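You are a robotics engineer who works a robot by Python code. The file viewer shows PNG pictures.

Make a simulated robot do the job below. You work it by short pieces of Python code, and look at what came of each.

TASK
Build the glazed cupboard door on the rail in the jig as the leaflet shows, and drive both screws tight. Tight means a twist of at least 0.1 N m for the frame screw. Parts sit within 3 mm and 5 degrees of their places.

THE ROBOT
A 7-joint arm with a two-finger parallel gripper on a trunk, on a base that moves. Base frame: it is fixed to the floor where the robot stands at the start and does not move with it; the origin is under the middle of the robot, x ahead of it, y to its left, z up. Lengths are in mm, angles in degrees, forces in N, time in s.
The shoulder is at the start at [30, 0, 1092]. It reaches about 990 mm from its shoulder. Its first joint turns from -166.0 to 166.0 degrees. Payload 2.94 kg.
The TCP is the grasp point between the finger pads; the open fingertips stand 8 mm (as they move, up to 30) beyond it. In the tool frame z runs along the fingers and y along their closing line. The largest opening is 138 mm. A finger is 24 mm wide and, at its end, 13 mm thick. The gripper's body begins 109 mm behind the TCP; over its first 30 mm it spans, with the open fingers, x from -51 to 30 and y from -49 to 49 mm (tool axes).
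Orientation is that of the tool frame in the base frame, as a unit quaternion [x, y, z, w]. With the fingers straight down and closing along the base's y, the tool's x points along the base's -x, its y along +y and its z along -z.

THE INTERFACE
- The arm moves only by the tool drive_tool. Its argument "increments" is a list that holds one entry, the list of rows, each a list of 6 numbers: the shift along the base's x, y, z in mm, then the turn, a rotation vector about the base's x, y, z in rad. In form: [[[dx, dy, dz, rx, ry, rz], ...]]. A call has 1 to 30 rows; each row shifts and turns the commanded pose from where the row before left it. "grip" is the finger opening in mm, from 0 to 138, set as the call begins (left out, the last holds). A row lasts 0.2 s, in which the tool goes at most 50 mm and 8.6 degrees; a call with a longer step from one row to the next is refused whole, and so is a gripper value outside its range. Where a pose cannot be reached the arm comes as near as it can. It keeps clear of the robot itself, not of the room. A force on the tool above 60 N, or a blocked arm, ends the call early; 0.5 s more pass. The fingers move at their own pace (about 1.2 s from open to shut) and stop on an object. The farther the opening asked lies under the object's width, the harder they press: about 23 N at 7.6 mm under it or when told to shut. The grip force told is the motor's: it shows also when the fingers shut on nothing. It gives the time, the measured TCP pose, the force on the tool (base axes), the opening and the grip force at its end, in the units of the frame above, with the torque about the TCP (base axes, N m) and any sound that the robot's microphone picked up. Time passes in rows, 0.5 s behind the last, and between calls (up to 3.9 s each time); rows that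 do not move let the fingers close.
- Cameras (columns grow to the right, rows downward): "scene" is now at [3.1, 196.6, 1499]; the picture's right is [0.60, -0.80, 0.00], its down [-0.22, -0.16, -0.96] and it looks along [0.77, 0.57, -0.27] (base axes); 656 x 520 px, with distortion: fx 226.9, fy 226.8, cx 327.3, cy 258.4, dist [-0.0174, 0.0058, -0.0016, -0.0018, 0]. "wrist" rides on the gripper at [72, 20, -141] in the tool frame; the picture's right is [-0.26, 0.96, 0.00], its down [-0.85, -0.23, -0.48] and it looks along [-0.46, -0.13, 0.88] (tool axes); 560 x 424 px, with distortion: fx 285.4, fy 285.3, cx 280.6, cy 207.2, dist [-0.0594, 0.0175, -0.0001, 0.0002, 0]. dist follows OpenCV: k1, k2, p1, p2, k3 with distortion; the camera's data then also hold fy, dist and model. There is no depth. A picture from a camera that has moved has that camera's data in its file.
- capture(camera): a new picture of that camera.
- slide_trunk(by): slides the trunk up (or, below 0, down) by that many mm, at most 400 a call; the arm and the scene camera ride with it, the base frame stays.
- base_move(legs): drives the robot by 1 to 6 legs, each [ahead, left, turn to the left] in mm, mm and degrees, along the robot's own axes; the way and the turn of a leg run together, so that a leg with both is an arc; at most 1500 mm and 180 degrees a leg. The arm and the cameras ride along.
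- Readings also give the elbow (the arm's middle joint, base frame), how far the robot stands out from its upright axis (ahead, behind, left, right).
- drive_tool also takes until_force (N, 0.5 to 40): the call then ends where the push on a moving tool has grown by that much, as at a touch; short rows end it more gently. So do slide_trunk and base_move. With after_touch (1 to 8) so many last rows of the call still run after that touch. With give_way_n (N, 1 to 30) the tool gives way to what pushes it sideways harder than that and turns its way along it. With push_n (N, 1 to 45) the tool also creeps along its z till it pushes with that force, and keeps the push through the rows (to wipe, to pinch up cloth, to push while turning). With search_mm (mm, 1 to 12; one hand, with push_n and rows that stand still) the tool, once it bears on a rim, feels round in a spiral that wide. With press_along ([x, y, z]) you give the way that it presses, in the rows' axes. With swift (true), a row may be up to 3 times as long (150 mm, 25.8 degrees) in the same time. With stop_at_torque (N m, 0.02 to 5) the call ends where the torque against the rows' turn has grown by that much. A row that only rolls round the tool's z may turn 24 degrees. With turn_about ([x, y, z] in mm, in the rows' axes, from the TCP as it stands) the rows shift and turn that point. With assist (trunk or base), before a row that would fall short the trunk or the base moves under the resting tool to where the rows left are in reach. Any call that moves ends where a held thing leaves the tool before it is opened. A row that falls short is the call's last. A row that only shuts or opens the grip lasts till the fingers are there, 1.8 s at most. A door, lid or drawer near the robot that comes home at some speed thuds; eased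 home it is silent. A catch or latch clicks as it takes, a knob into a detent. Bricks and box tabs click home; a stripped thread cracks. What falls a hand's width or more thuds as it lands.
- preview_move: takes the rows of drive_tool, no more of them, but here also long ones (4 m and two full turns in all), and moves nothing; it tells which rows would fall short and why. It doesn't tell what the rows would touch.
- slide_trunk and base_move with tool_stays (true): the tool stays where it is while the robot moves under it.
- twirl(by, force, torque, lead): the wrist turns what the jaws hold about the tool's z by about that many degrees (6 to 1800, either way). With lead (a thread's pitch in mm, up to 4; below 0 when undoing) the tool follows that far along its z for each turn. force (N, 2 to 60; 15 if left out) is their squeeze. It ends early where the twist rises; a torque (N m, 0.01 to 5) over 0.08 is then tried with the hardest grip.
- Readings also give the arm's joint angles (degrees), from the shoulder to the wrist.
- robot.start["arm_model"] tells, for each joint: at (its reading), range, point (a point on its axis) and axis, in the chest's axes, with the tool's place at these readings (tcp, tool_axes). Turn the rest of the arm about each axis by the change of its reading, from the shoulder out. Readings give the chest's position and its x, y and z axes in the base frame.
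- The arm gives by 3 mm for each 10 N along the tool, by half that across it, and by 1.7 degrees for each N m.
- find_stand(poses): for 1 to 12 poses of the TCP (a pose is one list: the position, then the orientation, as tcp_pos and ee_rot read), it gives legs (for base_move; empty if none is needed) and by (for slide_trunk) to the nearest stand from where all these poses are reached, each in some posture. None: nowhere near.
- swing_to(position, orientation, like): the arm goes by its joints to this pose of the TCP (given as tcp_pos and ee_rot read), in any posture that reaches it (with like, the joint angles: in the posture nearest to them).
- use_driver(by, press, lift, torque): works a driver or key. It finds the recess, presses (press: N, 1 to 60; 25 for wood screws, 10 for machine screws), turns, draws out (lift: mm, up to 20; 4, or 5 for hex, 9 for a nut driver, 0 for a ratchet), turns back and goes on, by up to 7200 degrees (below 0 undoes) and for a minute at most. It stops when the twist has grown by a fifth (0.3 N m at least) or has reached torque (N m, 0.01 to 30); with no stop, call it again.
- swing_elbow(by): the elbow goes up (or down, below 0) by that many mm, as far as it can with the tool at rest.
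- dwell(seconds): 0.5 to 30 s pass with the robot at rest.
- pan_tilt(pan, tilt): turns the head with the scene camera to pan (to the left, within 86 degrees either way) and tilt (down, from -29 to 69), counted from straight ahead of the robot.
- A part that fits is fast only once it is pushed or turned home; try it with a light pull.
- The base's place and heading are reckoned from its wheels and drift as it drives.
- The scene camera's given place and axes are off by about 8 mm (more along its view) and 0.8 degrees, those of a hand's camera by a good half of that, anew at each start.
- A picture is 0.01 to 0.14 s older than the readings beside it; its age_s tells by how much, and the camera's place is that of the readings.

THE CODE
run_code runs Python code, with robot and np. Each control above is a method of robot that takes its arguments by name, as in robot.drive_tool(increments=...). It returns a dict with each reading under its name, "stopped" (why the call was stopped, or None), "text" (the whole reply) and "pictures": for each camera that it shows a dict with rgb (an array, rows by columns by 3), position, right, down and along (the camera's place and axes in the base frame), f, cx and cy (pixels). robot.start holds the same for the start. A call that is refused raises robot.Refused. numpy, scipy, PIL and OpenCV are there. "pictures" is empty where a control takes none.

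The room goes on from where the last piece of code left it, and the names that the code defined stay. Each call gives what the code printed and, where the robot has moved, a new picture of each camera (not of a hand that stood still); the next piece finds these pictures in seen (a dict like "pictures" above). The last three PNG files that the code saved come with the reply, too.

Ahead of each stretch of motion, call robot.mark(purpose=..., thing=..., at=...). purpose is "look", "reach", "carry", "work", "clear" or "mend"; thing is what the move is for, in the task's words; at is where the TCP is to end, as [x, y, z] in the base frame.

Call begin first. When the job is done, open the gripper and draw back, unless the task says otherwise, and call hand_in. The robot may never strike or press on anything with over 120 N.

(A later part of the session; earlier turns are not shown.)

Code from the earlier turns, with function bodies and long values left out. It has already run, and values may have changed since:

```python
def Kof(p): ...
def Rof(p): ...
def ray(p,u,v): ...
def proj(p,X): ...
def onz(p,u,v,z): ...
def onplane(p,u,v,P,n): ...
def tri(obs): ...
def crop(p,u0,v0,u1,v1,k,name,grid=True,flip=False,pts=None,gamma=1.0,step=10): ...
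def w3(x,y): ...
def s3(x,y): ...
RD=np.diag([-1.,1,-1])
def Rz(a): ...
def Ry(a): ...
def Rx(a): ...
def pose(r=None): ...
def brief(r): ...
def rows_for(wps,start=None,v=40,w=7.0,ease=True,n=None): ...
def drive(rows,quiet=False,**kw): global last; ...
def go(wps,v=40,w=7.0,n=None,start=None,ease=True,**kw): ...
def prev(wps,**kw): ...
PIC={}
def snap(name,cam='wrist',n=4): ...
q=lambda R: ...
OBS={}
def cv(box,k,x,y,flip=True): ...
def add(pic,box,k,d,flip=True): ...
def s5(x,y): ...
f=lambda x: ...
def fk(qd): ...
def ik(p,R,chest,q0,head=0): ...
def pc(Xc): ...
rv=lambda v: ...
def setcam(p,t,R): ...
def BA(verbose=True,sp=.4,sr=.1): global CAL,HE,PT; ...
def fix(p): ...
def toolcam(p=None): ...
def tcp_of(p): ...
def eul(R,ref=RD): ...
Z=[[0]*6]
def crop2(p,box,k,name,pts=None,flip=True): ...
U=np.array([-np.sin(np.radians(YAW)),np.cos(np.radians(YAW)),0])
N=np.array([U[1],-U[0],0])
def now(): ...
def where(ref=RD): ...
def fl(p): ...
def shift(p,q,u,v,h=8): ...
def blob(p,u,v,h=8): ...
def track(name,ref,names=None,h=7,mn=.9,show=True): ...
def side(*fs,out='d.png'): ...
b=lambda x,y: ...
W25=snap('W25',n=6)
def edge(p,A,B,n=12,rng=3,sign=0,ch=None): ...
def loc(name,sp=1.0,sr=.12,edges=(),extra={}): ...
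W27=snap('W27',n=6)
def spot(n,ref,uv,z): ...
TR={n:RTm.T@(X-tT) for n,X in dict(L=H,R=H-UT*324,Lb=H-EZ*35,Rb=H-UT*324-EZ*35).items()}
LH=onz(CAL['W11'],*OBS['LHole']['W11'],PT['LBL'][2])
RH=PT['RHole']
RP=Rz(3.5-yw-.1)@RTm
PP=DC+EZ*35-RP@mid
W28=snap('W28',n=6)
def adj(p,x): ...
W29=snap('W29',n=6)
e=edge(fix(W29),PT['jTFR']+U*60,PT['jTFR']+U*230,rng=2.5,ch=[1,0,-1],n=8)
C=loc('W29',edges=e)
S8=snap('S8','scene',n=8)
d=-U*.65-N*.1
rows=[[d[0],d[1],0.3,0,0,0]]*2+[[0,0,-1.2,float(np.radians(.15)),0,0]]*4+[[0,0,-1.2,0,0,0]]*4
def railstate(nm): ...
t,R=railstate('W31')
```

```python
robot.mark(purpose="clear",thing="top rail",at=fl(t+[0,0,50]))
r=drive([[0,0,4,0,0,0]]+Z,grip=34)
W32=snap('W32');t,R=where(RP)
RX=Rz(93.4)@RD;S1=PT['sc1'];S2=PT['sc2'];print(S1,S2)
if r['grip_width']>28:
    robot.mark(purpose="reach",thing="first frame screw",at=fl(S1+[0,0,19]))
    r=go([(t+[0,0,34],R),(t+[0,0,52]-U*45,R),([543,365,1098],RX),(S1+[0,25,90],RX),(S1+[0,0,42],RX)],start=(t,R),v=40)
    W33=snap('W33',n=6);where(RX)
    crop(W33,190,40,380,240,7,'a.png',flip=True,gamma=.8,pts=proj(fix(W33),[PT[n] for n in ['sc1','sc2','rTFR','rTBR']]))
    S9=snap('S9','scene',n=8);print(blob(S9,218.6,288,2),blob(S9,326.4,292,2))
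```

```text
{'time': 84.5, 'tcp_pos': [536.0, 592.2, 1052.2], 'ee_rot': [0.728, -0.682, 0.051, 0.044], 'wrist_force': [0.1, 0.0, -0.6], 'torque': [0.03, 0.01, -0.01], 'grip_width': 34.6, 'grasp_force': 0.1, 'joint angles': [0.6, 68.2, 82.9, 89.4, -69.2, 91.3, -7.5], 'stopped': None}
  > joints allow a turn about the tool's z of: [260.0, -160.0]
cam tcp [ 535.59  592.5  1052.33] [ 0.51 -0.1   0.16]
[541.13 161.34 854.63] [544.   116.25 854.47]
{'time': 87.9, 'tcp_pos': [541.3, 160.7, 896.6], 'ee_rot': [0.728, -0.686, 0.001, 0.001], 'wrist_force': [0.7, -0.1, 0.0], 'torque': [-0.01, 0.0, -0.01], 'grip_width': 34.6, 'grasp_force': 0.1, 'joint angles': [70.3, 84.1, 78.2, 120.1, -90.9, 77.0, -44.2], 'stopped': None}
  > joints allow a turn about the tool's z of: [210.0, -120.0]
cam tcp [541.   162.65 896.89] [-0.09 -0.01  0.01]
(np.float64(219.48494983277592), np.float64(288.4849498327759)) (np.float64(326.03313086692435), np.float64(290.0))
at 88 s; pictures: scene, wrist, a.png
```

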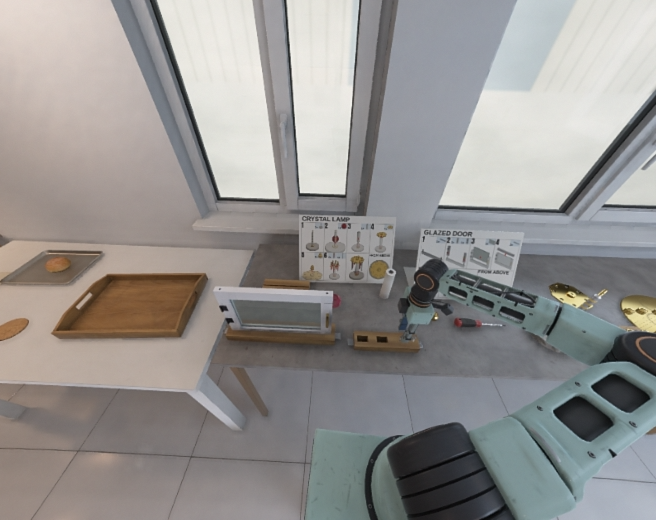

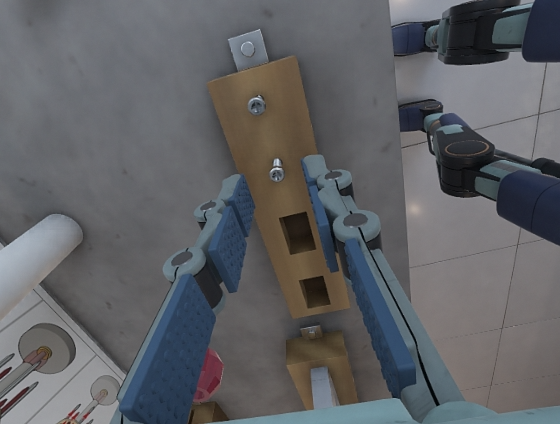

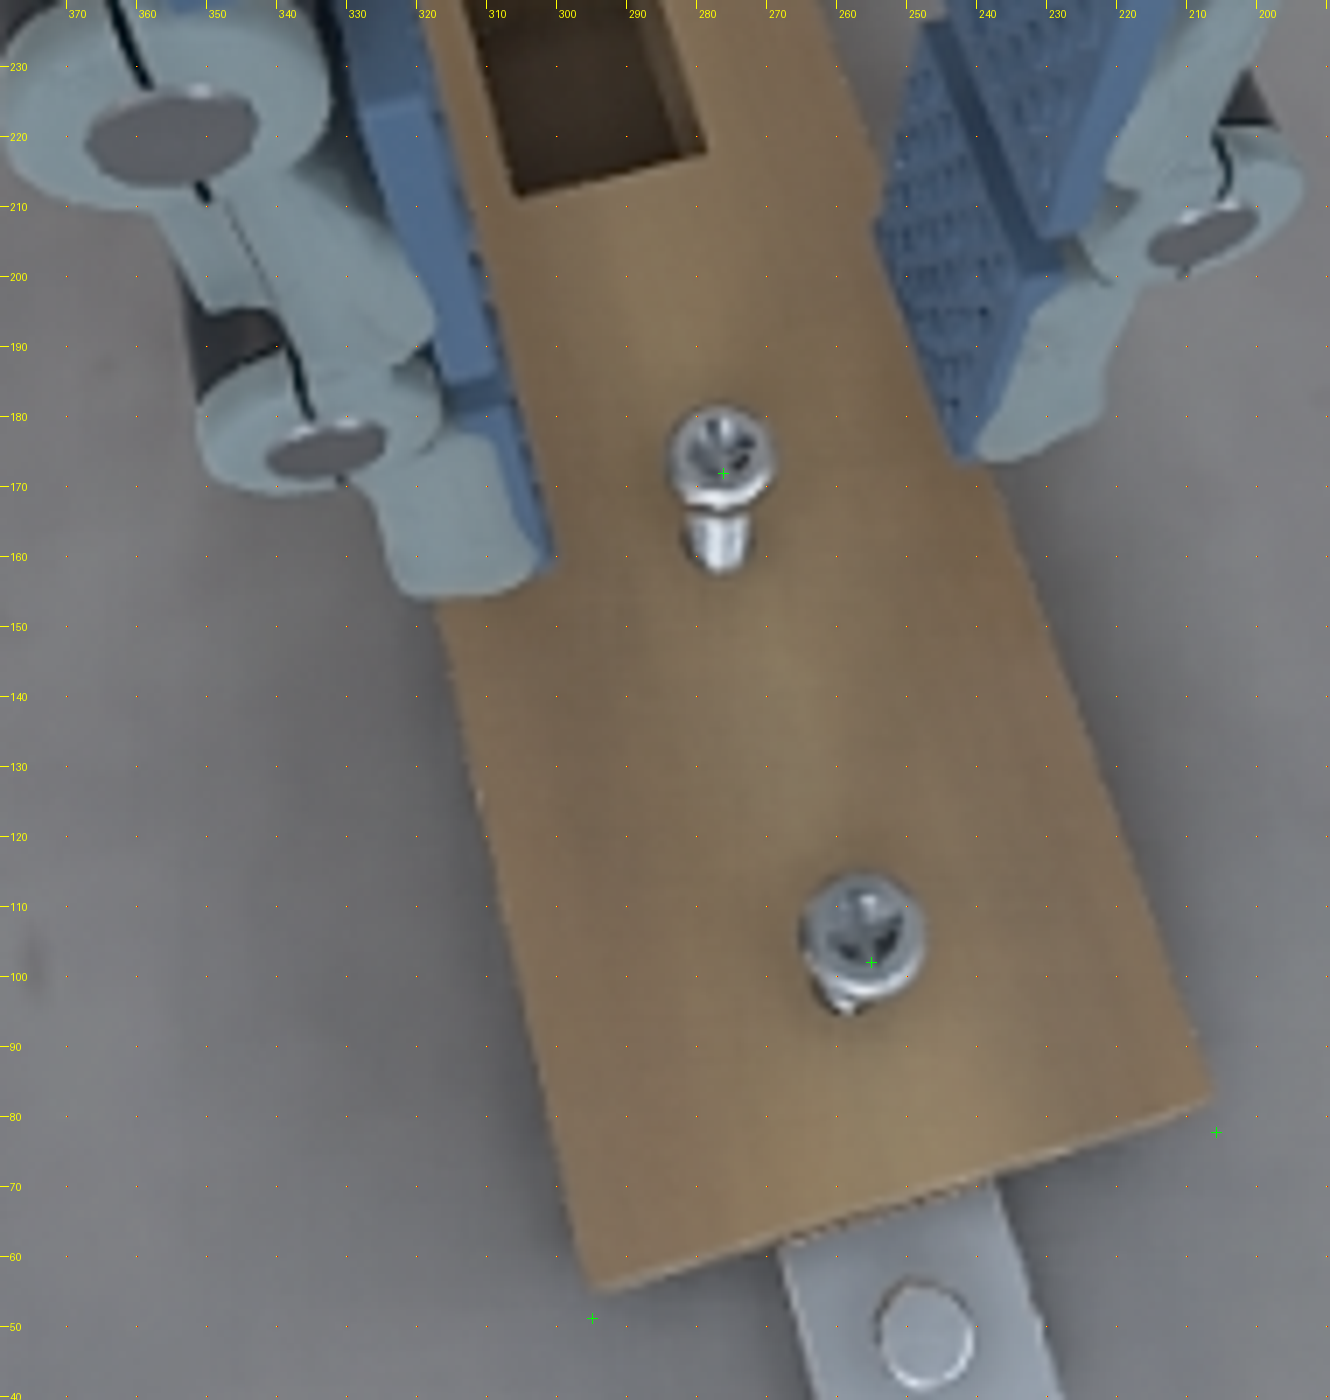

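```python
a33=(190,40,380,240)
add('W33',a33,7,dict(sc1=(721,451),sc2=(866,931),rTFR=(588,1297),rTBR=(1217,1101)))
OBS['rTFL']['W33']=tuple(proj(fix(W33),[PT['rTFL']])[0]);OBS['rTFL'].pop('W33')
BA(False,sp=1.1,sr=.12)
S1=PT['sc1'];S2=PT['sc2'];C=CAL['W33'];t,R=tcp_of(C);print(t,eul(R,RX),S1,S2,PT['rTFR'],R.T@(S1-t))
G=S1+[0,0,17.5]
r=go([(G,RX)],start=(t,R),v=12,grip=20)
W34=snap('W34');where(RX)
crop(W34,235,135,325,225,10,'a.png',flip=True,gamma=.8,pts=proj(toolcam(),[[0,0,17.5],[0,0,41]]))
```

```text
he [ 2.03 -2.05 11.39 -0.62  0.09 -0.07] sd [0.2  1.06 1.58 0.08 0.06 0.05] g [[ 1.73  3.45 -0.3 ]] fw 11.7 {30.3: [0.1, 27.0], 49.3: [0.2, 27.2], 63.7: [0.2, 26.6], 138: [-0.1, 6.4]} rms 0.22
{('grBFL', 'W17'): [-1.2, 0.3]}
[540.91 161.14 895.9 ] [-0.12  0.01 -0.07] [541.02 161.47 853.71] [543.78 116.66 853.72] [515.18  95.1  829.16] [-0.41 -0.15 42.19]
{'time': 89.1, 'tcp_pos': [541.8, 162.4, 872.7], 'ee_rot': [0.728, -0.686, 0.001, 0.0], 'wrist_force': [-0.4, 0.8, -0.7], 'torque': [0.0, 0.0, 0.03], 'grip_width': 19.3, 'grasp_force': 0.0, 'joint angles': [69.6, 86.4, 75.4, 119.2, -94.2, 75.6, -43.8], 'stopped': None}
  > joints allow a turn about the tool's z of: [220.0, -120.0]
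cam tcp [541.63 162.24 872.18] [-0.09  0.03 -0.01]
at 89 s; pictures: scene, wrist, a.png
```

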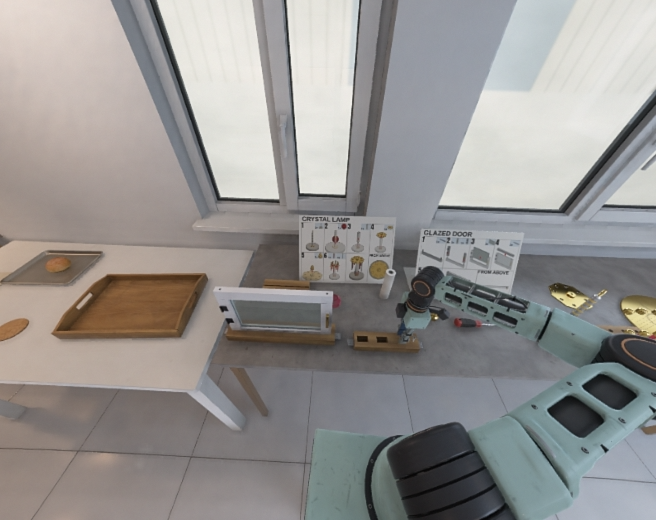

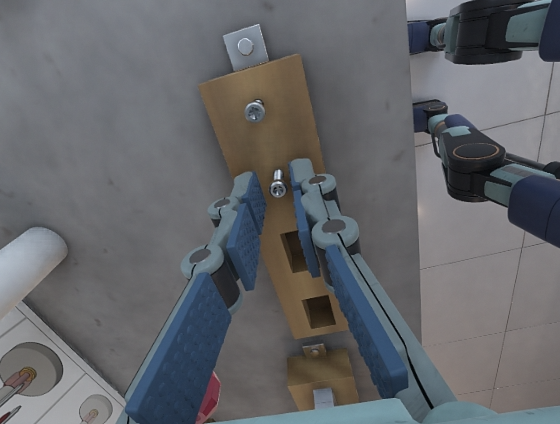

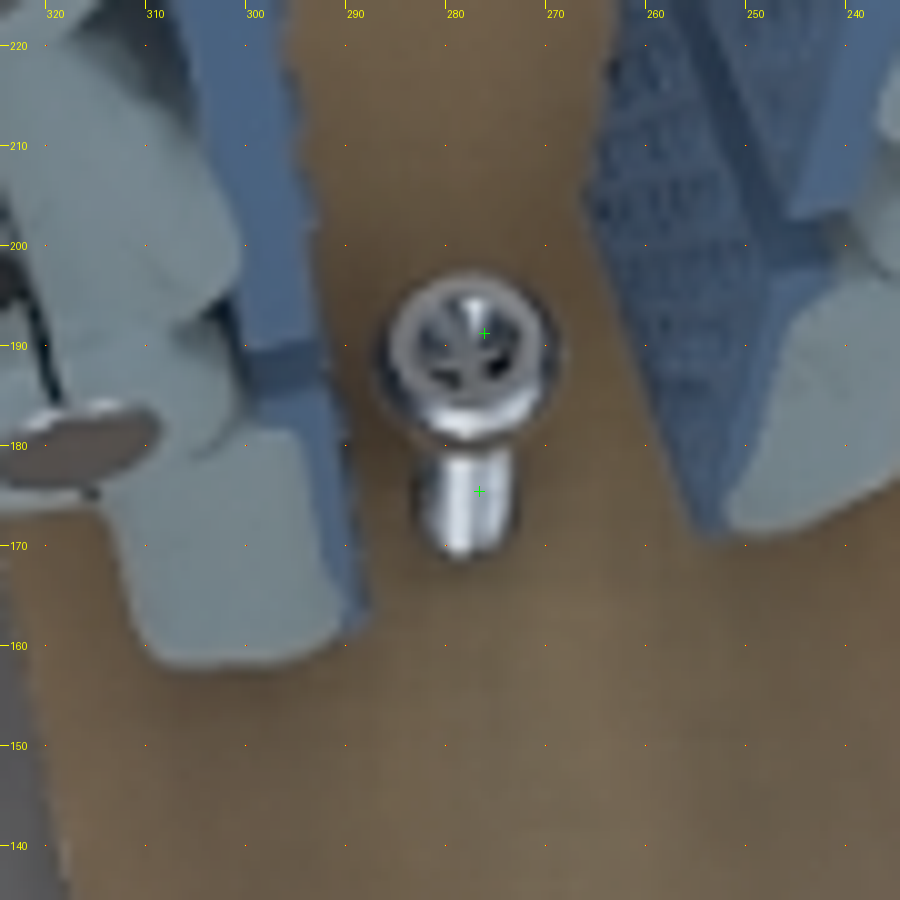

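```python
r=drive([[-.7,-.4,0,0,0,0]]+Z*2,grip=0)
W35=snap('W35')
LH=onz(CAL['W11'],*OBS['LHole']['W11'],PT['LBL'][2]);RH=PT['RHole'];print(LH,RH)
ZR=LH[2]+36.3
if 7<r['grip_width']<12:
    G=G+[0,0,.5];T=np.r_[LH[:2]-U[:2]*.8,ZR+85]
    robot.mark(purpose="carry",thing="first frame screw",at=fl([T[0],T[1],ZR+33]))
    rows=[[0,0,5,0,0,0],[0,0,12,0,0,0],[0,0,18,0,0,0]]+rows_for([(G+[0,40,130],RX),([543,340,ZR+98],RX),(T+[0,0,14]-U*40,RX),(T,RX)],start=(G+[0,0,35],RX),v=40)
    r=drive(rows)
    W36=snap('W36',n=8);where(RX)
    crop(W36,235,105,325,215,10,'a.png',flip=True,gamma=.9,pts=np.r_[proj(toolcam(),[[0,0,18.5],[0,0,68.5]]),proj(fix(W36),[np.r_[LH[:2],ZR]])])
    S10=snap('S10','scene',n=6);crop(S10,190,240,250,310,14,'b.png');side('a.png','b.png')
```

```text
{'time': 90.0, 'tcp_pos': [540.9, 161.7, 872.0], 'ee_rot': [0.728, -0.686, 0.001, 0.0], 'wrist_force': [-0.3, 0.1, 0.6], 'torque': [-0.01, 0.02, 0.0], 'grip_width': 11.0, 'grasp_force': 23.3, 'joint angles': [69.7, 86.4, 75.3, 119.4, -94.2, 75.5, -43.7], 'stopped': None}
  > mean force: [0.16, -0.13, -0.15]
  > joints allow a turn about the tool's z of: [220.0, -120.0]
[ 525.31  753.36 1015.5 ] [ 545.25  429.35 1015.45]
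{'time': 95.1, 'tcp_pos': [523.8, 751.1, 1137.1], 'ee_rot': [0.728, -0.686, -0.001, 0.003], 'wrist_force': [-0.2, -0.2, -0.4], 'torque': [0.04, 0.0, -0.02], 'grip_width': 11.0, 'grasp_force': 22.5, 'joint angles': [-24.0, 66.2, 80.7, 56.0, -65.0, 96.2, -14.1], 'stopped': None}
  > joints allow a turn about the tool's z of: [200.0, -160.0]
cam tcp [ 524.02  751.37 1137.88] [-0.2   0.23 -0.01]
at 95 s; pictures: scene, wrist, d.png
```

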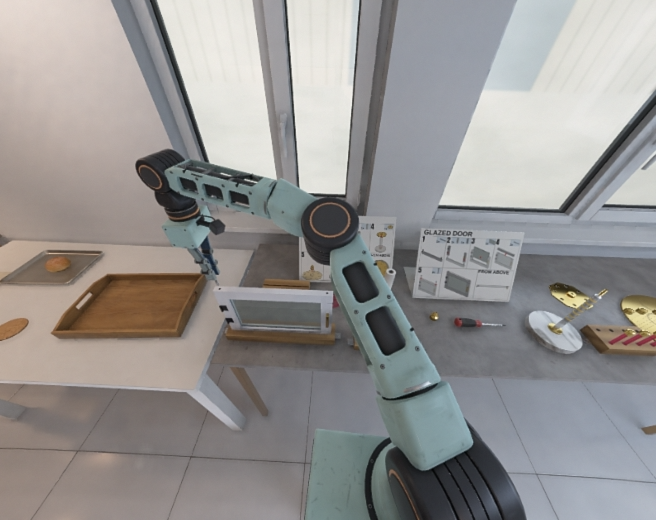

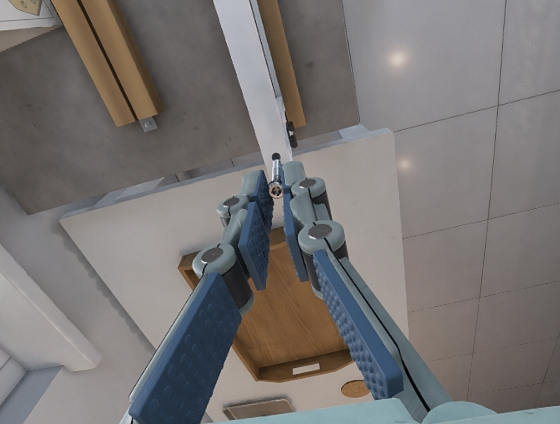

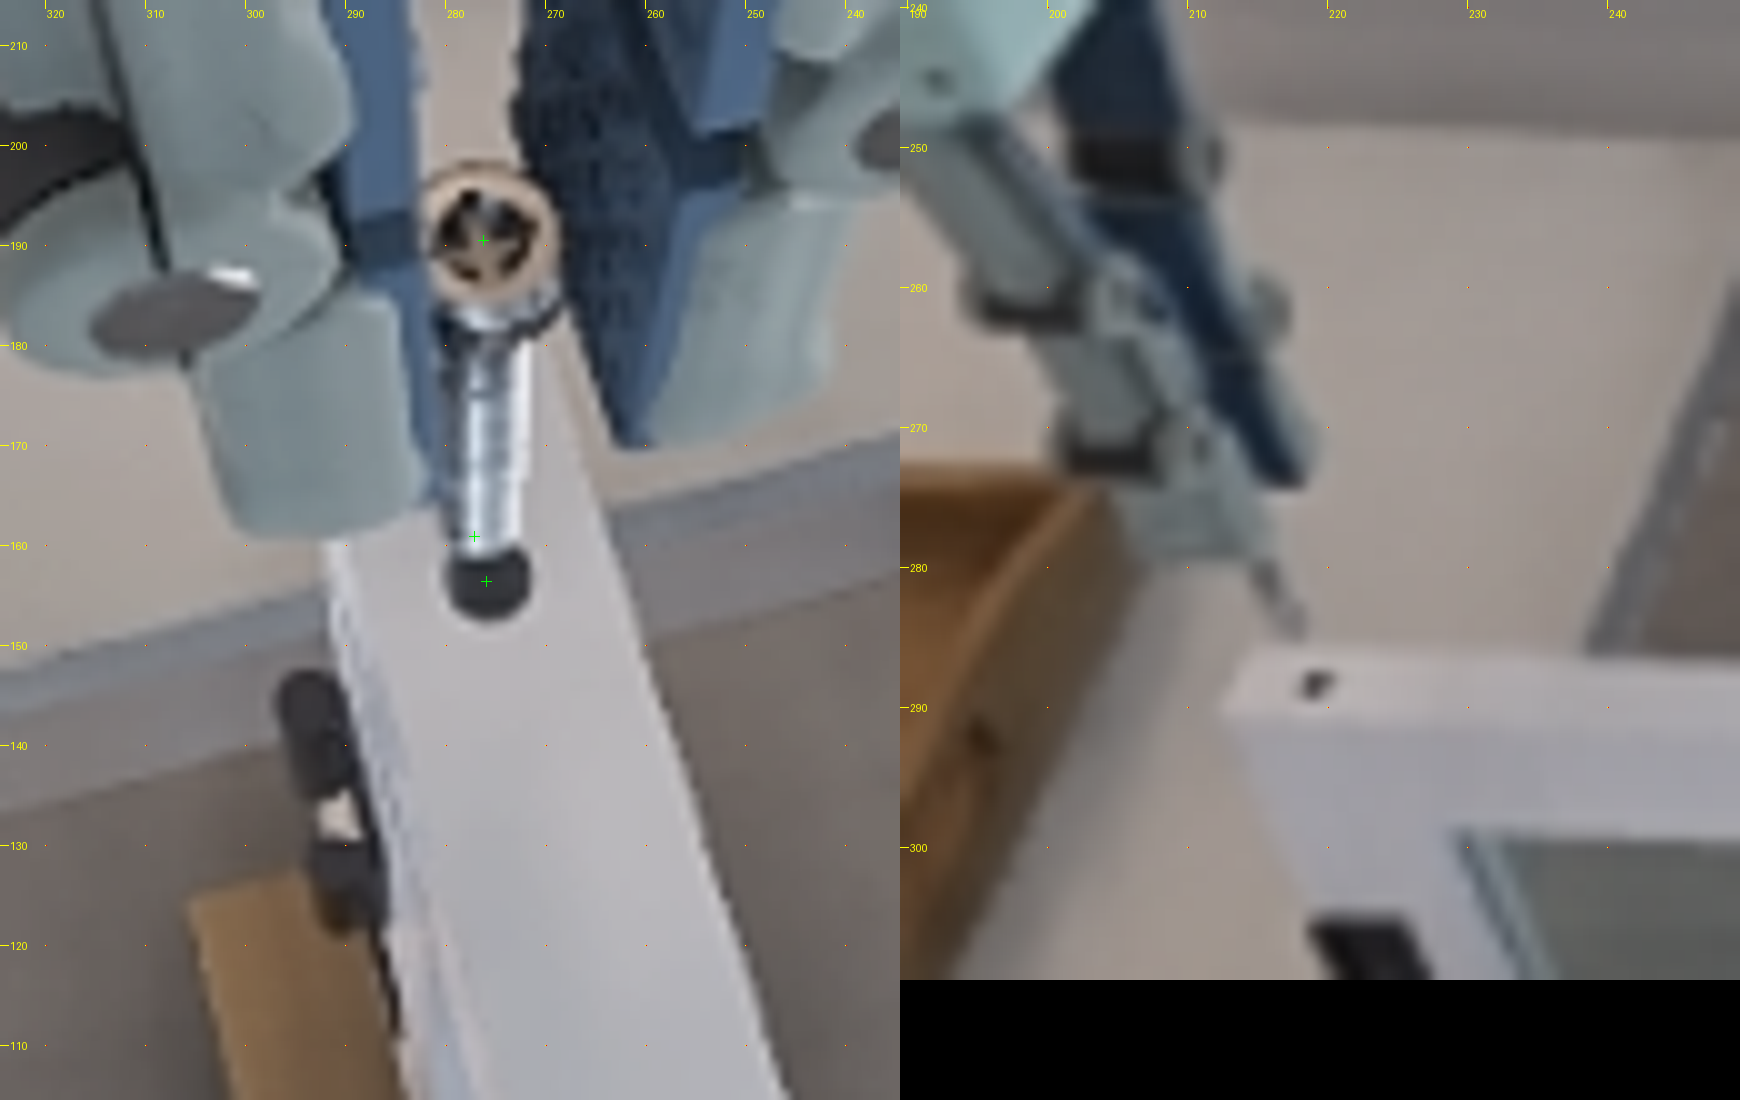

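```python
a36=(235,105,325,215)
track('W36','W21',['grTFL','grTBL'],mn=.85);add('W36',a36,10,dict(jTFL=(186,903)))
C=loc('W36');t,R=tcp_of(C);TC=toolcam()
tip=onz(TC,*cv(a36,10,490,523),68);hd=onz(TC,*cv(a36,10,485,232),18);HL=onz(C,*cv(a36,10,488,579),ZR);print(tip,hd,t+R@tip,HL,HL-LH)
c=HL-(t+R@tip);print(c)
rows=[[c[0],c[1],-7,0,0,0],[0,0,-6,0,0,0]]+[[0,0,-2.5,0,0,0]]*4+[[0,0,-5,0,0,0]]*5+[[0,0,-2,0,0,0]]*8
r=drive([list(map(float,x)) for x in rows],until_force=4)
W37=snap('W37',n=6);t,R=where(RX);print('head top above rail',t[2]-18-ZR,'slip',shift(W36,W37,276,191,6))
crop(W37,235,125,325,235,10,'a.png',flip=True,gamma=.9,pts=proj(fix(W37),[HL]))
```

```text
W36 {'grTFL': ([0.25, 0.5], 0.94), 'grTBL': ([-0.25, 0.25], 0.97)} lost []
loc [ 0.12 -0.23 -0.53 -0.03  0.01  0.02] {'grTFL': [-0.1, 0.4], 'jTFL': [-0.1, -0.2], 'grTBL': [0.2, -0.3]} []
[-0.55 -1.32 68.  ] [-0.28 -0.14 18.  ] [ 525.09  751.42 1069.3 ] [ 525.49  753.01 1051.8 ] [ 0.18 -0.35 36.3 ]
[  0.4    1.59 -17.5 ]
{'time': 99.3, 'tcp_pos': [523.9, 754.5, 1080.6], 'ee_rot': [0.728, -0.686, -0.001, 0.003], 'wrist_force': [0.2, -0.2, 1.1], 'torque': [0.04, -0.02, 0.01], 'grip_width': 11.0, 'grasp_force': 22.9, 'joint angles': [-22.4, 70.0, 79.1, 61.0, -67.1, 90.8, -11.9], 'stopped': "stopped in row 18: the force on the tool changed by as much as was asked; the commanded pose now lies on the row's line, as far along as the tool got"}
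  > joints allow a turn about the tool's z of: [190.0, -160.0]
  > stopped in row 18: the force on the tool changed by as much as was asked; the commanded pose now lies on the row's line, as far along as the tool got
cam tcp [ 523.5   753.64 1078.84] [-0.13  0.35  0.01]
head top above rail 9.036530322823864 slip [-0.02  0.01]
at 99 s; pictures: scene, wrist, a.png
```

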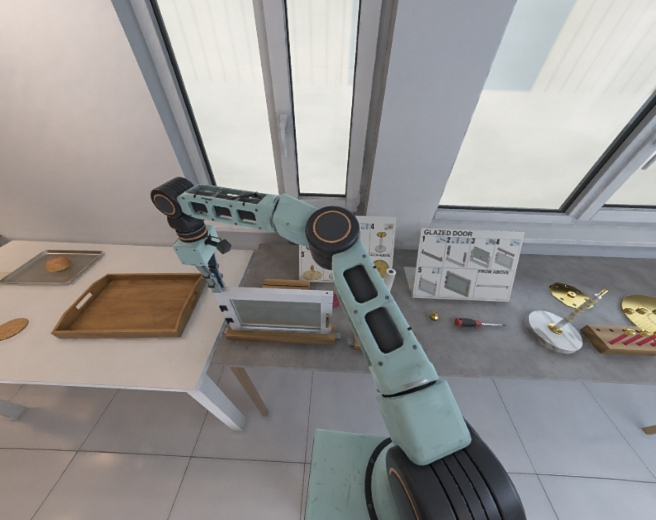

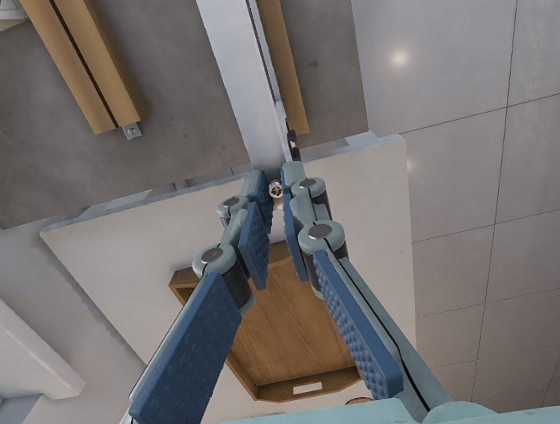

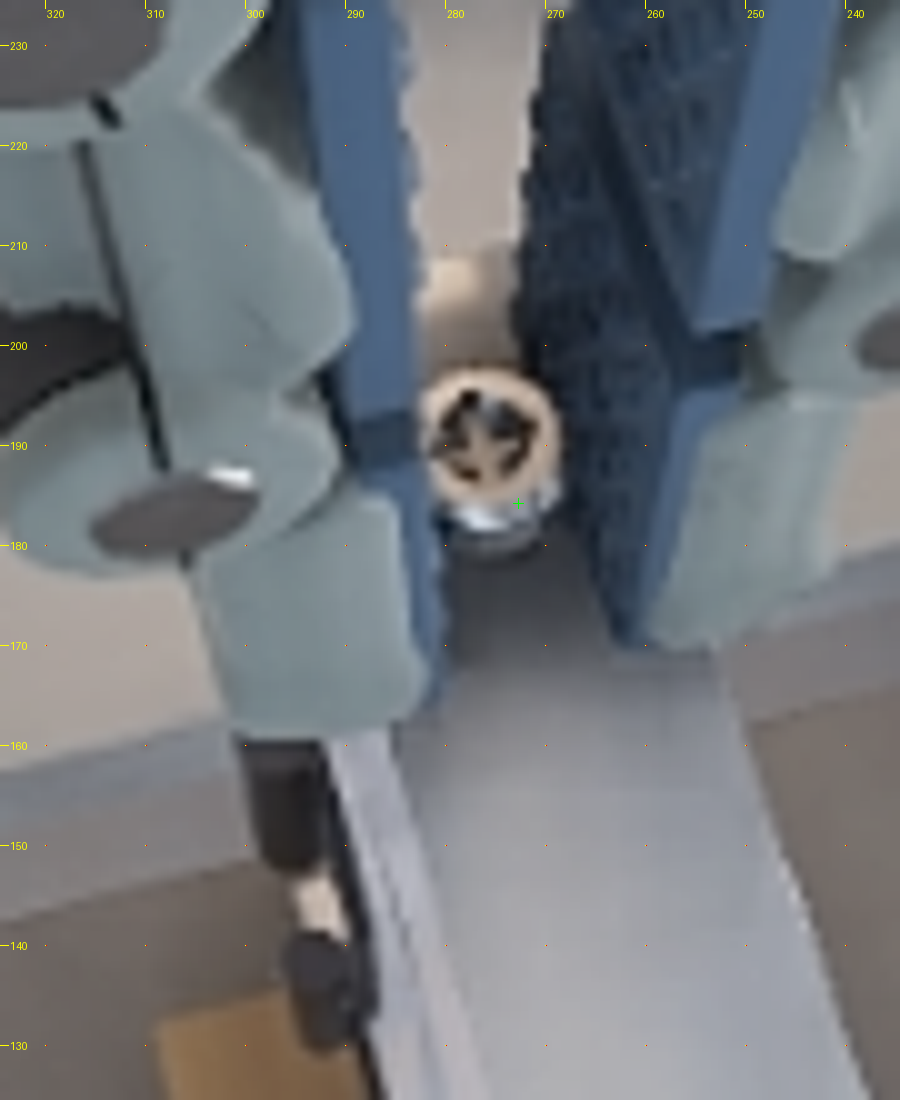

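```python
robot.mark(purpose="clear",thing="first frame screw",at=fl(t+[0,0,30]))
r=drive(Z,grip=24)
W38=snap('W38',n=6)
crop(W38,235,125,325,235,10,'a.png',flip=True,gamma=.9,pts=proj(fix(W38),[HL]))
t,R=where(RX)
if r['grip_width']>18:
    robot.mark(purpose="reach",thing="second frame screw",at=fl(S2+[0,0,19]))
    r=go([(t+[0,0,22],R),(t+[0,0,34]-U*40,RX),([543,350,1102],RX),(S2+[0,25,90],RX),(S2+[0,0,40],RX)],start=(t,R),v=42)
    W39=snap('W39',n=8);where(RX)
    crop(W39,215,100,325,245,8,'b.png',flip=True,gamma=.8,pts=proj(fix(W39),[PT[n] for n in ['sc2','rTFR','rTBR']]));side('a.png','b.png')
```

```text
{'time': 100.0, 'tcp_pos': [523.8, 754.3, 1081.6], 'ee_rot': [0.728, -0.685, -0.002, 0.003], 'wrist_force': [0.0, 0.3, 3.1], 'torque': [0.05, -0.02, 0.0], 'grip_width': 23.7, 'grasp_force': 0.1, 'joint angles': [-22.4, 69.9, 79.1, 60.8, -67.0, 90.8, -12.0], 'stopped': None}
  > mean force: [0.06, 0.13, 1.45]
  > joints allow a turn about the tool's z of: [190.0, -160.0]
cam tcp [ 525.18  753.14 1080.34] [-0.05  0.36  0.01]
{'time': 104.2, 'tcp_pos': [545.0, 118.1, 892.6], 'ee_rot': [0.727, -0.687, 0.0, -0.002], 'wrist_force': [0.6, 0.6, 0.5], 'torque': [-0.02, -0.02, -0.03], 'grip_width': 23.7, 'grasp_force': 0.0, 'joint angles': [74.1, 82.1, 76.2, 117.2, -89.3, 74.0, -51.4], 'stopped': None}
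  > joints allow a turn about the tool's z of: [220.0, -120.0]
cam tcp [543.4  117.48 892.84] [ 0.01 -0.11 -0.04]
at 104 s; pictures: scene, wrist, d.png
```

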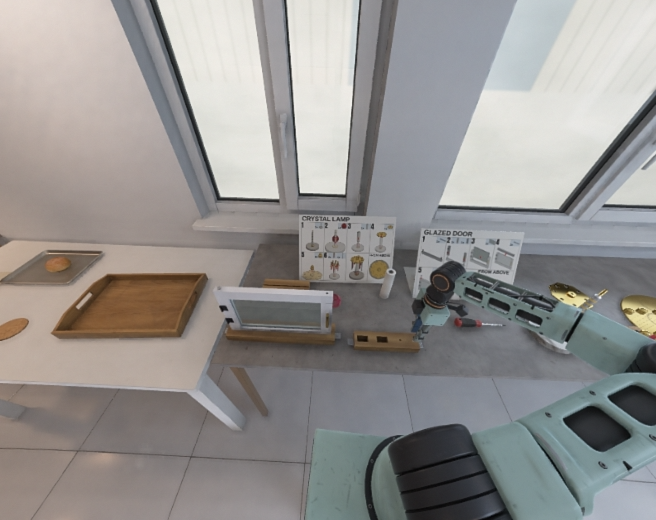

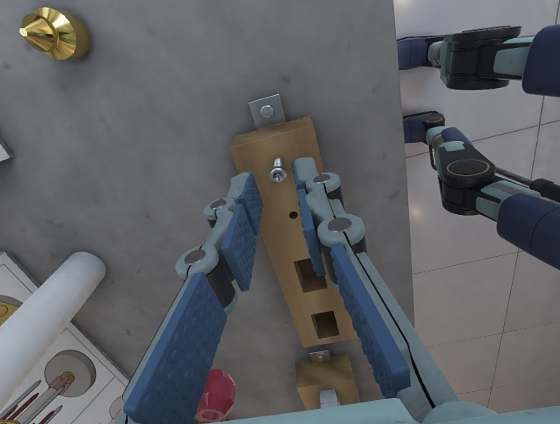

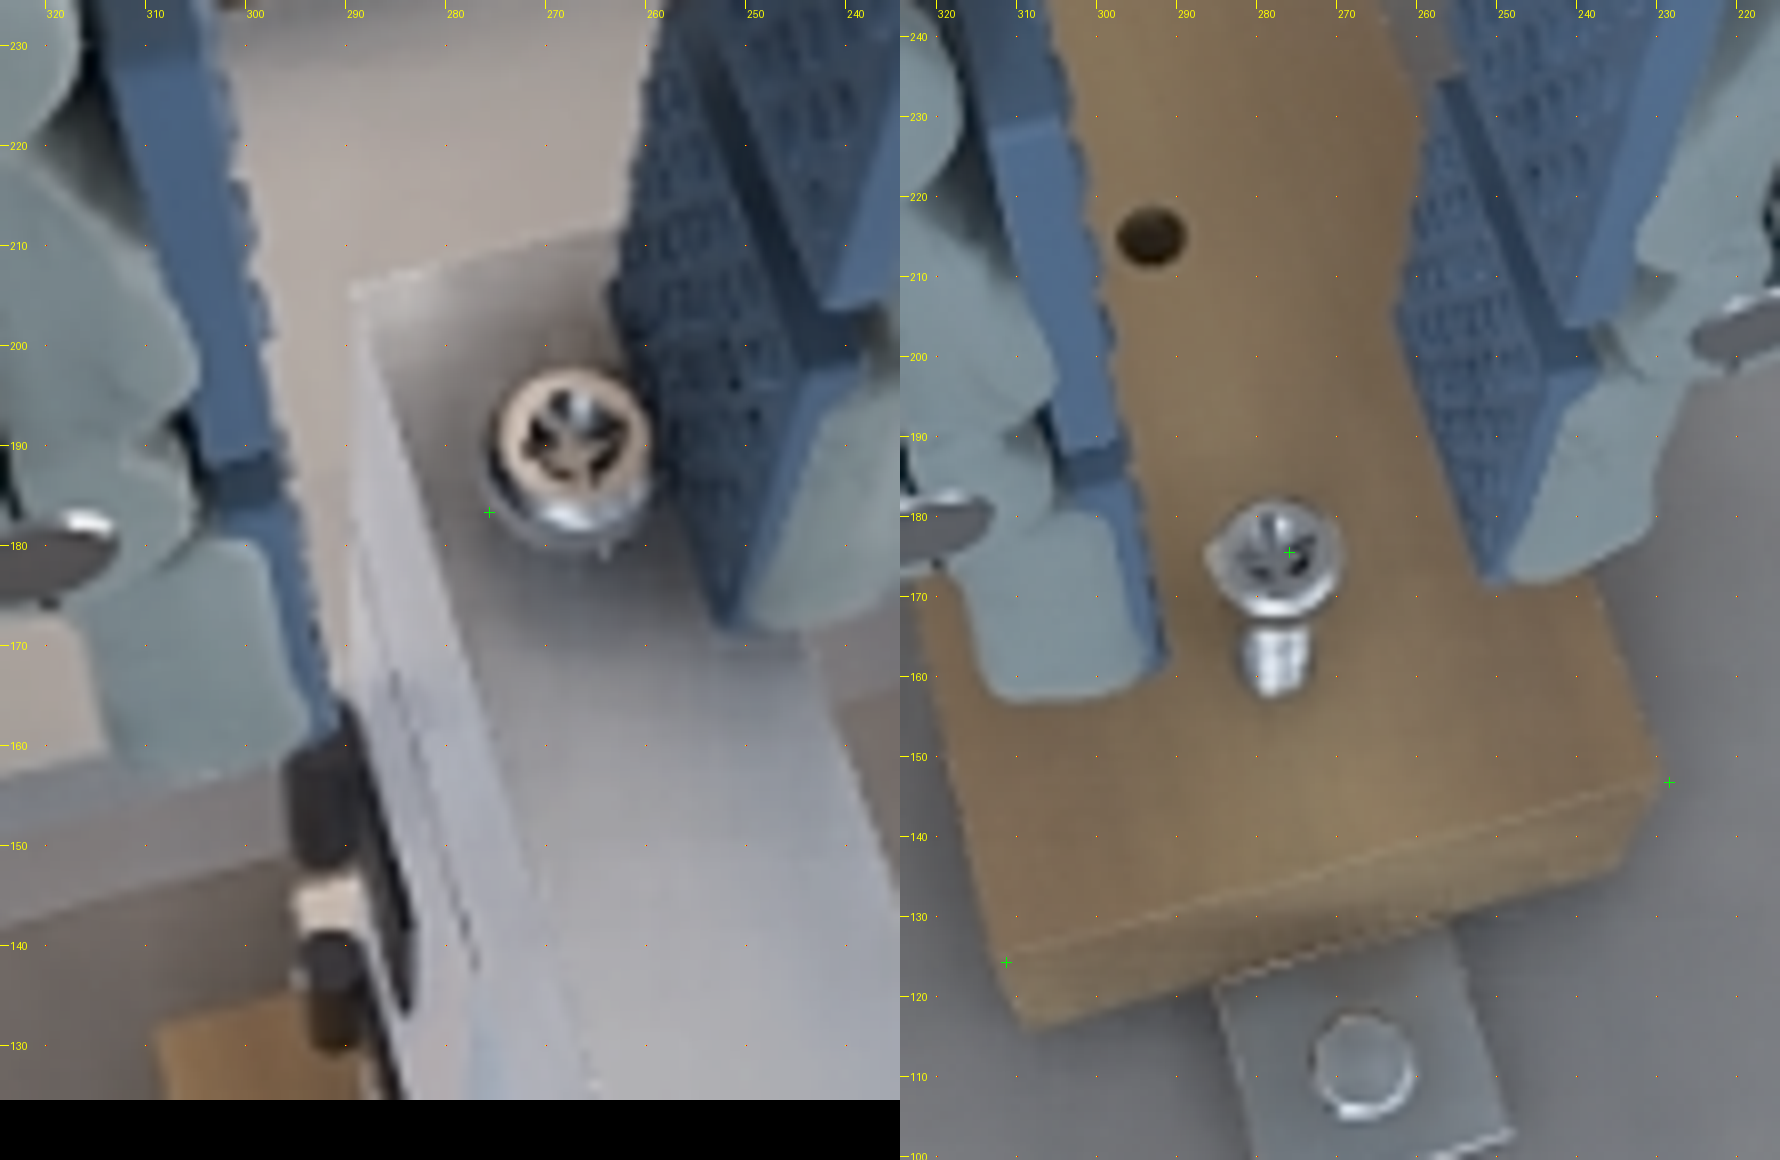

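```python
S11=snap('S11','scene',n=8);crop(S11,200,270,345,350,12,'s.png')
for n,uv in dict(Rcorner=(330,292),Lcorner=(214,289),hinge=(223,308),innerR=(320,302),innerL=(231,299),jigR=(334,342),jigL=(226,337),rack=(372,340)).items(): print(n,shift(S9,S11,*uv,h=4),shift(PIC['SW31'],S11,*uv,h=4))
b39=(215,100,325,245)
add('W39',b39,8,dict(sc2=(1276-900,549),rTFR=(988-900,955),rTBR=(1659-900,782)))
C=loc('W39');t,R=tcp_of(C);print(t,eul(R,RX))
zr=PT['rTFR'][2];h1=onz(C,*cv(b39,8,1151-900,237),zr);print('rack hole',h1,np.linalg.norm(onz(C,*cv(b39,8,1117-900,237),zr)-onz(C,*cv(b39,8,1186-900,237),zr)))
# driver shaft width
for nm in('W24','W25','W27'):
    Cc=CAL[nm];A=PT['drvBlk'];d=np.array([-.06,1,.07]);d=(PT['drvHole']-[0,0,14.5])-A;d/=np.linalg.norm(d)
    print(nm,proj(Cc,[PT['drvTip'],A]))
crop(W27,85,280,150,375,11,'a.png',flip=True,gamma=.8);crop(W25,125,240,175,310,14,'b.png',flip=True,gamma=.8);side('a.png','b.png')
```

```text
Rcorner [-0.02  0.01] [0.11 0.17]
Lcorner [-0.54  1.63] [-0.6   0.81]
hinge [-0.08 -0.11] [0.01 0.14]
innerR [0.   0.03] [0.11 0.26]
innerL [ 0.01 -0.13] [0.3  0.39]
jigR [ 0.09 -0.15] [0.24 0.15]
jigL [ 0.   -0.15] [-0.   -0.12]
rack [0.09 0.17] [ 0.09 -0.09]
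loc [ 0.98 -0.29 -0.59 -0.03 -0.06  0.07] {'sc2': [0.1, 0.1], 'rTFR': [-0.4, -0.5], 'rTBR': [0.3, 0.3]} []
[544.43 117.16 892.24] [-0.02 -0.17  0.03]
rack hole [541.1  161.46 829.16] 6.781648560067503
W24 [[88.93 58.93]
 [95.18 75.15]]
W25 [[136.43 249.51]
 [142.71 264.1 ]]
W27 [[ 95.79 289.72]
 [104.06 307.68]]
at 104 s; pictures: s.png, d.png
```

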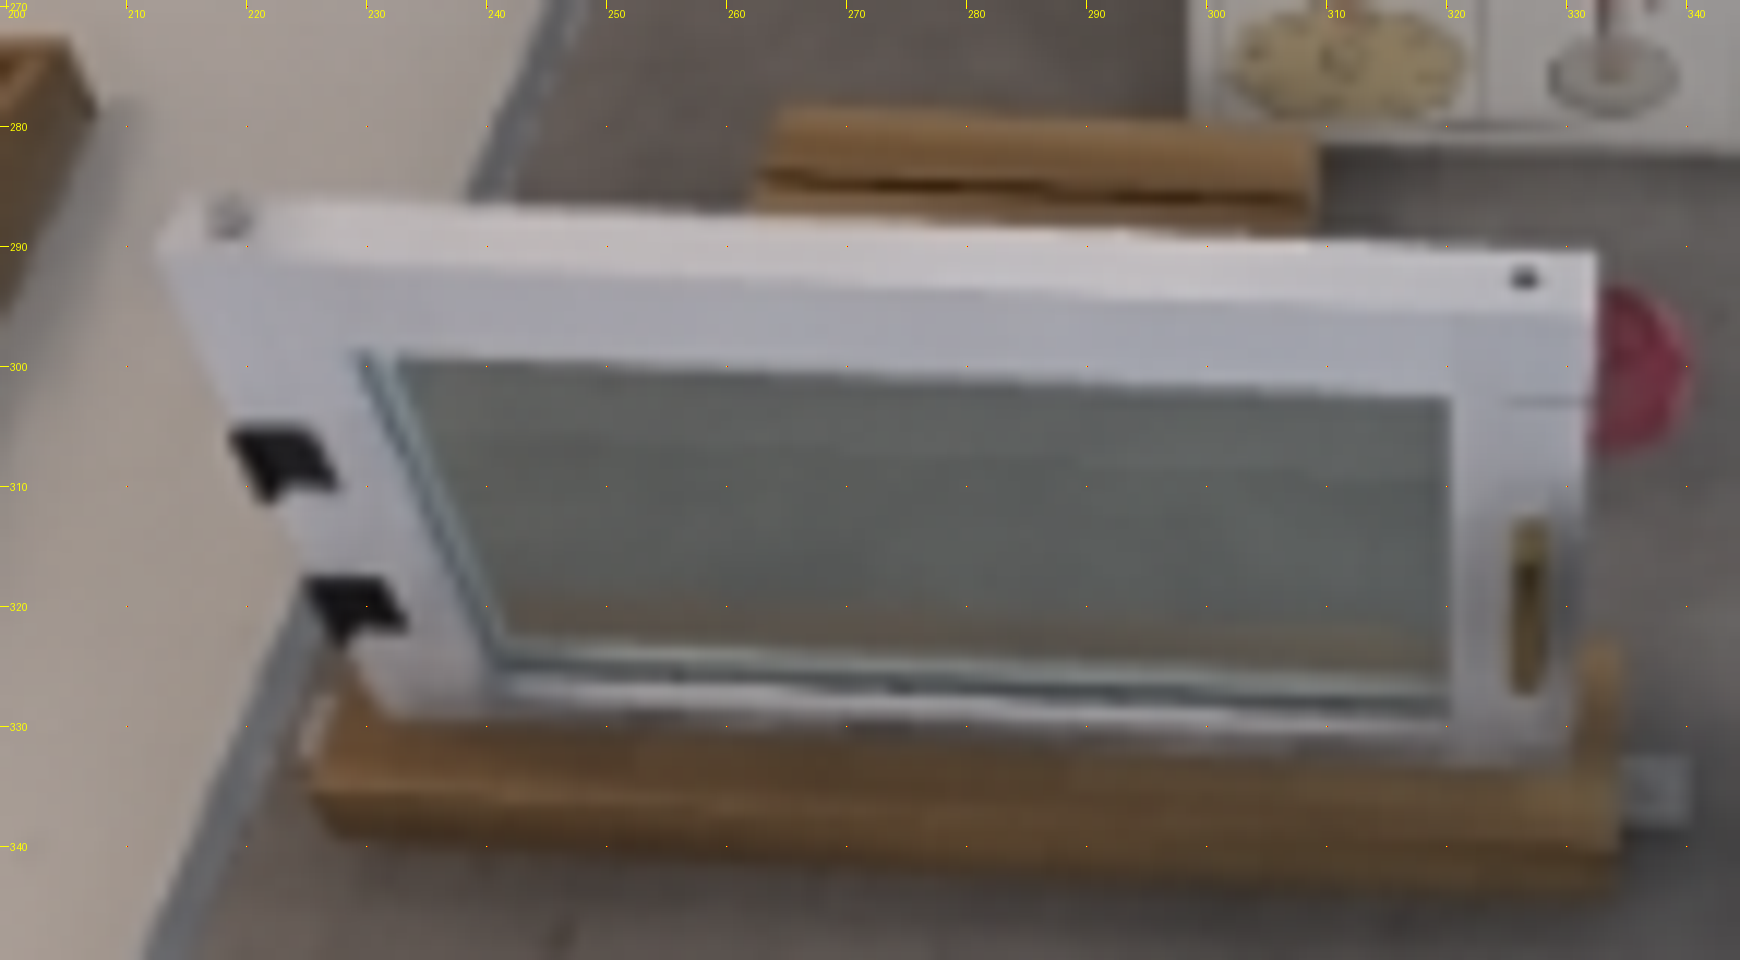

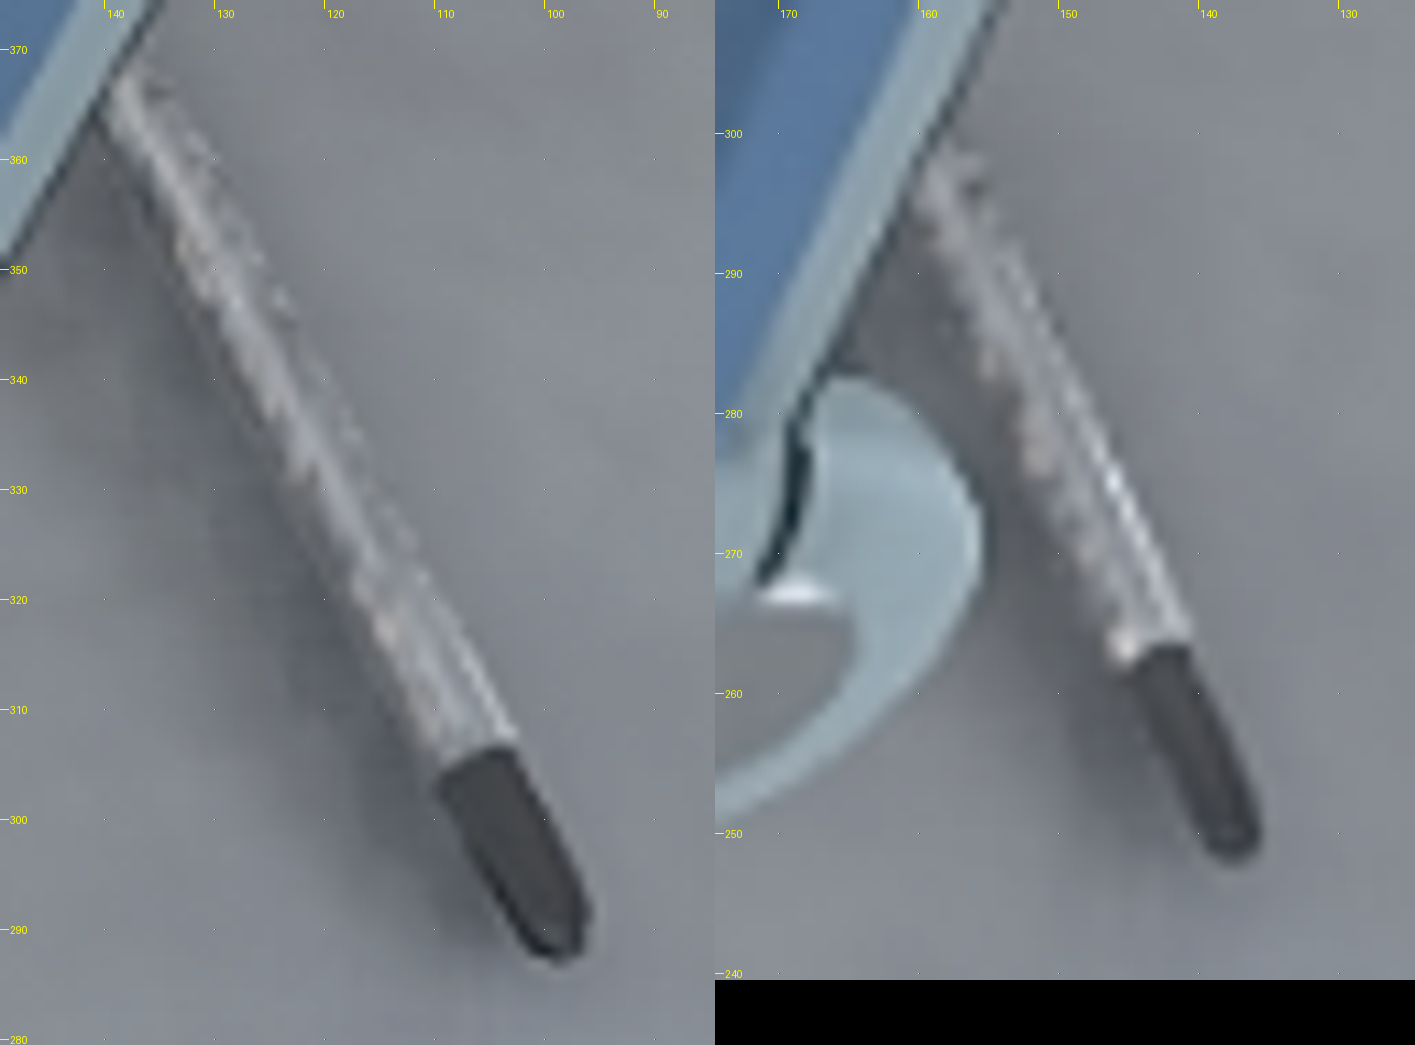

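```python
G=S2+[-.3,-.2,19.8]
r=go([(G,RX)],start=(t,R),v=12)
W40=snap('W40',n=3)
r=drive(Z*2,grip=0)
if 7<r['grip_width']<12:
    T=np.r_[RH[:2]-U[:2]*.3,ZR+87]
    robot.mark(purpose="carry",thing="second frame screw",at=fl([T[0],T[1],ZR+30]))
    rows=[[0,0,5,0,0,0],[0,0,12,0,0,0],[0,0,18,0,0,0]]+rows_for([(G+[0,50,130],RX),([543,345,ZR+98],RX),(T+[0,0,10]-U*20,RX),(T,RX)],start=(G+[0,0,35],RX),v=40)
    r=drive(rows)
    W41=snap('W41',n=8);where(RX)
    crop(W41,235,105,325,215,10,'a.png',flip=True,gamma=.9,pts=np.r_[proj(toolcam(),[[0,0,20],[0,0,70]]),proj(fix(W41),[np.r_[RH[:2],ZR]])])
    S12=snap('S12','scene',n=6);crop(S12,300,245,360,315,14,'b.png');side('a.png','b.png')
```

```text
{'time': 105.2, 'tcp_pos': [543.2, 117.4, 874.0], 'ee_rot': [0.727, -0.687, 0.001, -0.001], 'wrist_force': [0.3, 0.3, -0.2], 'torque': [0.0, -0.02, 0.0], 'grip_width': 23.7, 'grasp_force': 0.1, 'joint angles': [73.7, 83.1, 73.8, 116.9, -91.3, 72.3, -51.0], 'stopped': None}
  > joints allow a turn about the tool's z of: [220.0, -120.0]
{'time': 106.2, 'tcp_pos': [543.2, 117.5, 874.0], 'ee_rot': [0.727, -0.687, 0.001, -0.001], 'wrist_force': [1.2, 0.6, 0.2], 'torque': [0.03, 0.01, -0.01], 'grip_width': 10.6, 'grasp_force': 22.9, 'joint angles': [73.7, 83.1, 73.8, 116.9, -91.3, 72.3, -51.0], 'stopped': None}
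  > mean force: [0.1, 0.08, -0.13]
  > joints allow a turn about the tool's z of: [220.0, -120.0]
{'time': 109.6, 'tcp_pos': [544.9, 428.2, 1141.0], 'ee_rot': [0.727, -0.686, 0.002, 0.0], 'wrist_force': [0.4, 0.2, 0.1], 'torque': [-0.02, -0.04, -0.03], 'grip_width': 10.6, 'grasp_force': 22.7, 'joint angles': [35.1, 57.9, 96.6, 106.0, -57.7, 87.1, -21.5], 'stopped': None}
  > joints allow a turn about the tool's z of: [230.0, -160.0]
cam tcp [ 545.88  429.35 1141.33] [-0.28 -0.31 -0.1 ]
at 110 s; pictures: scene, wrist, d.png
```

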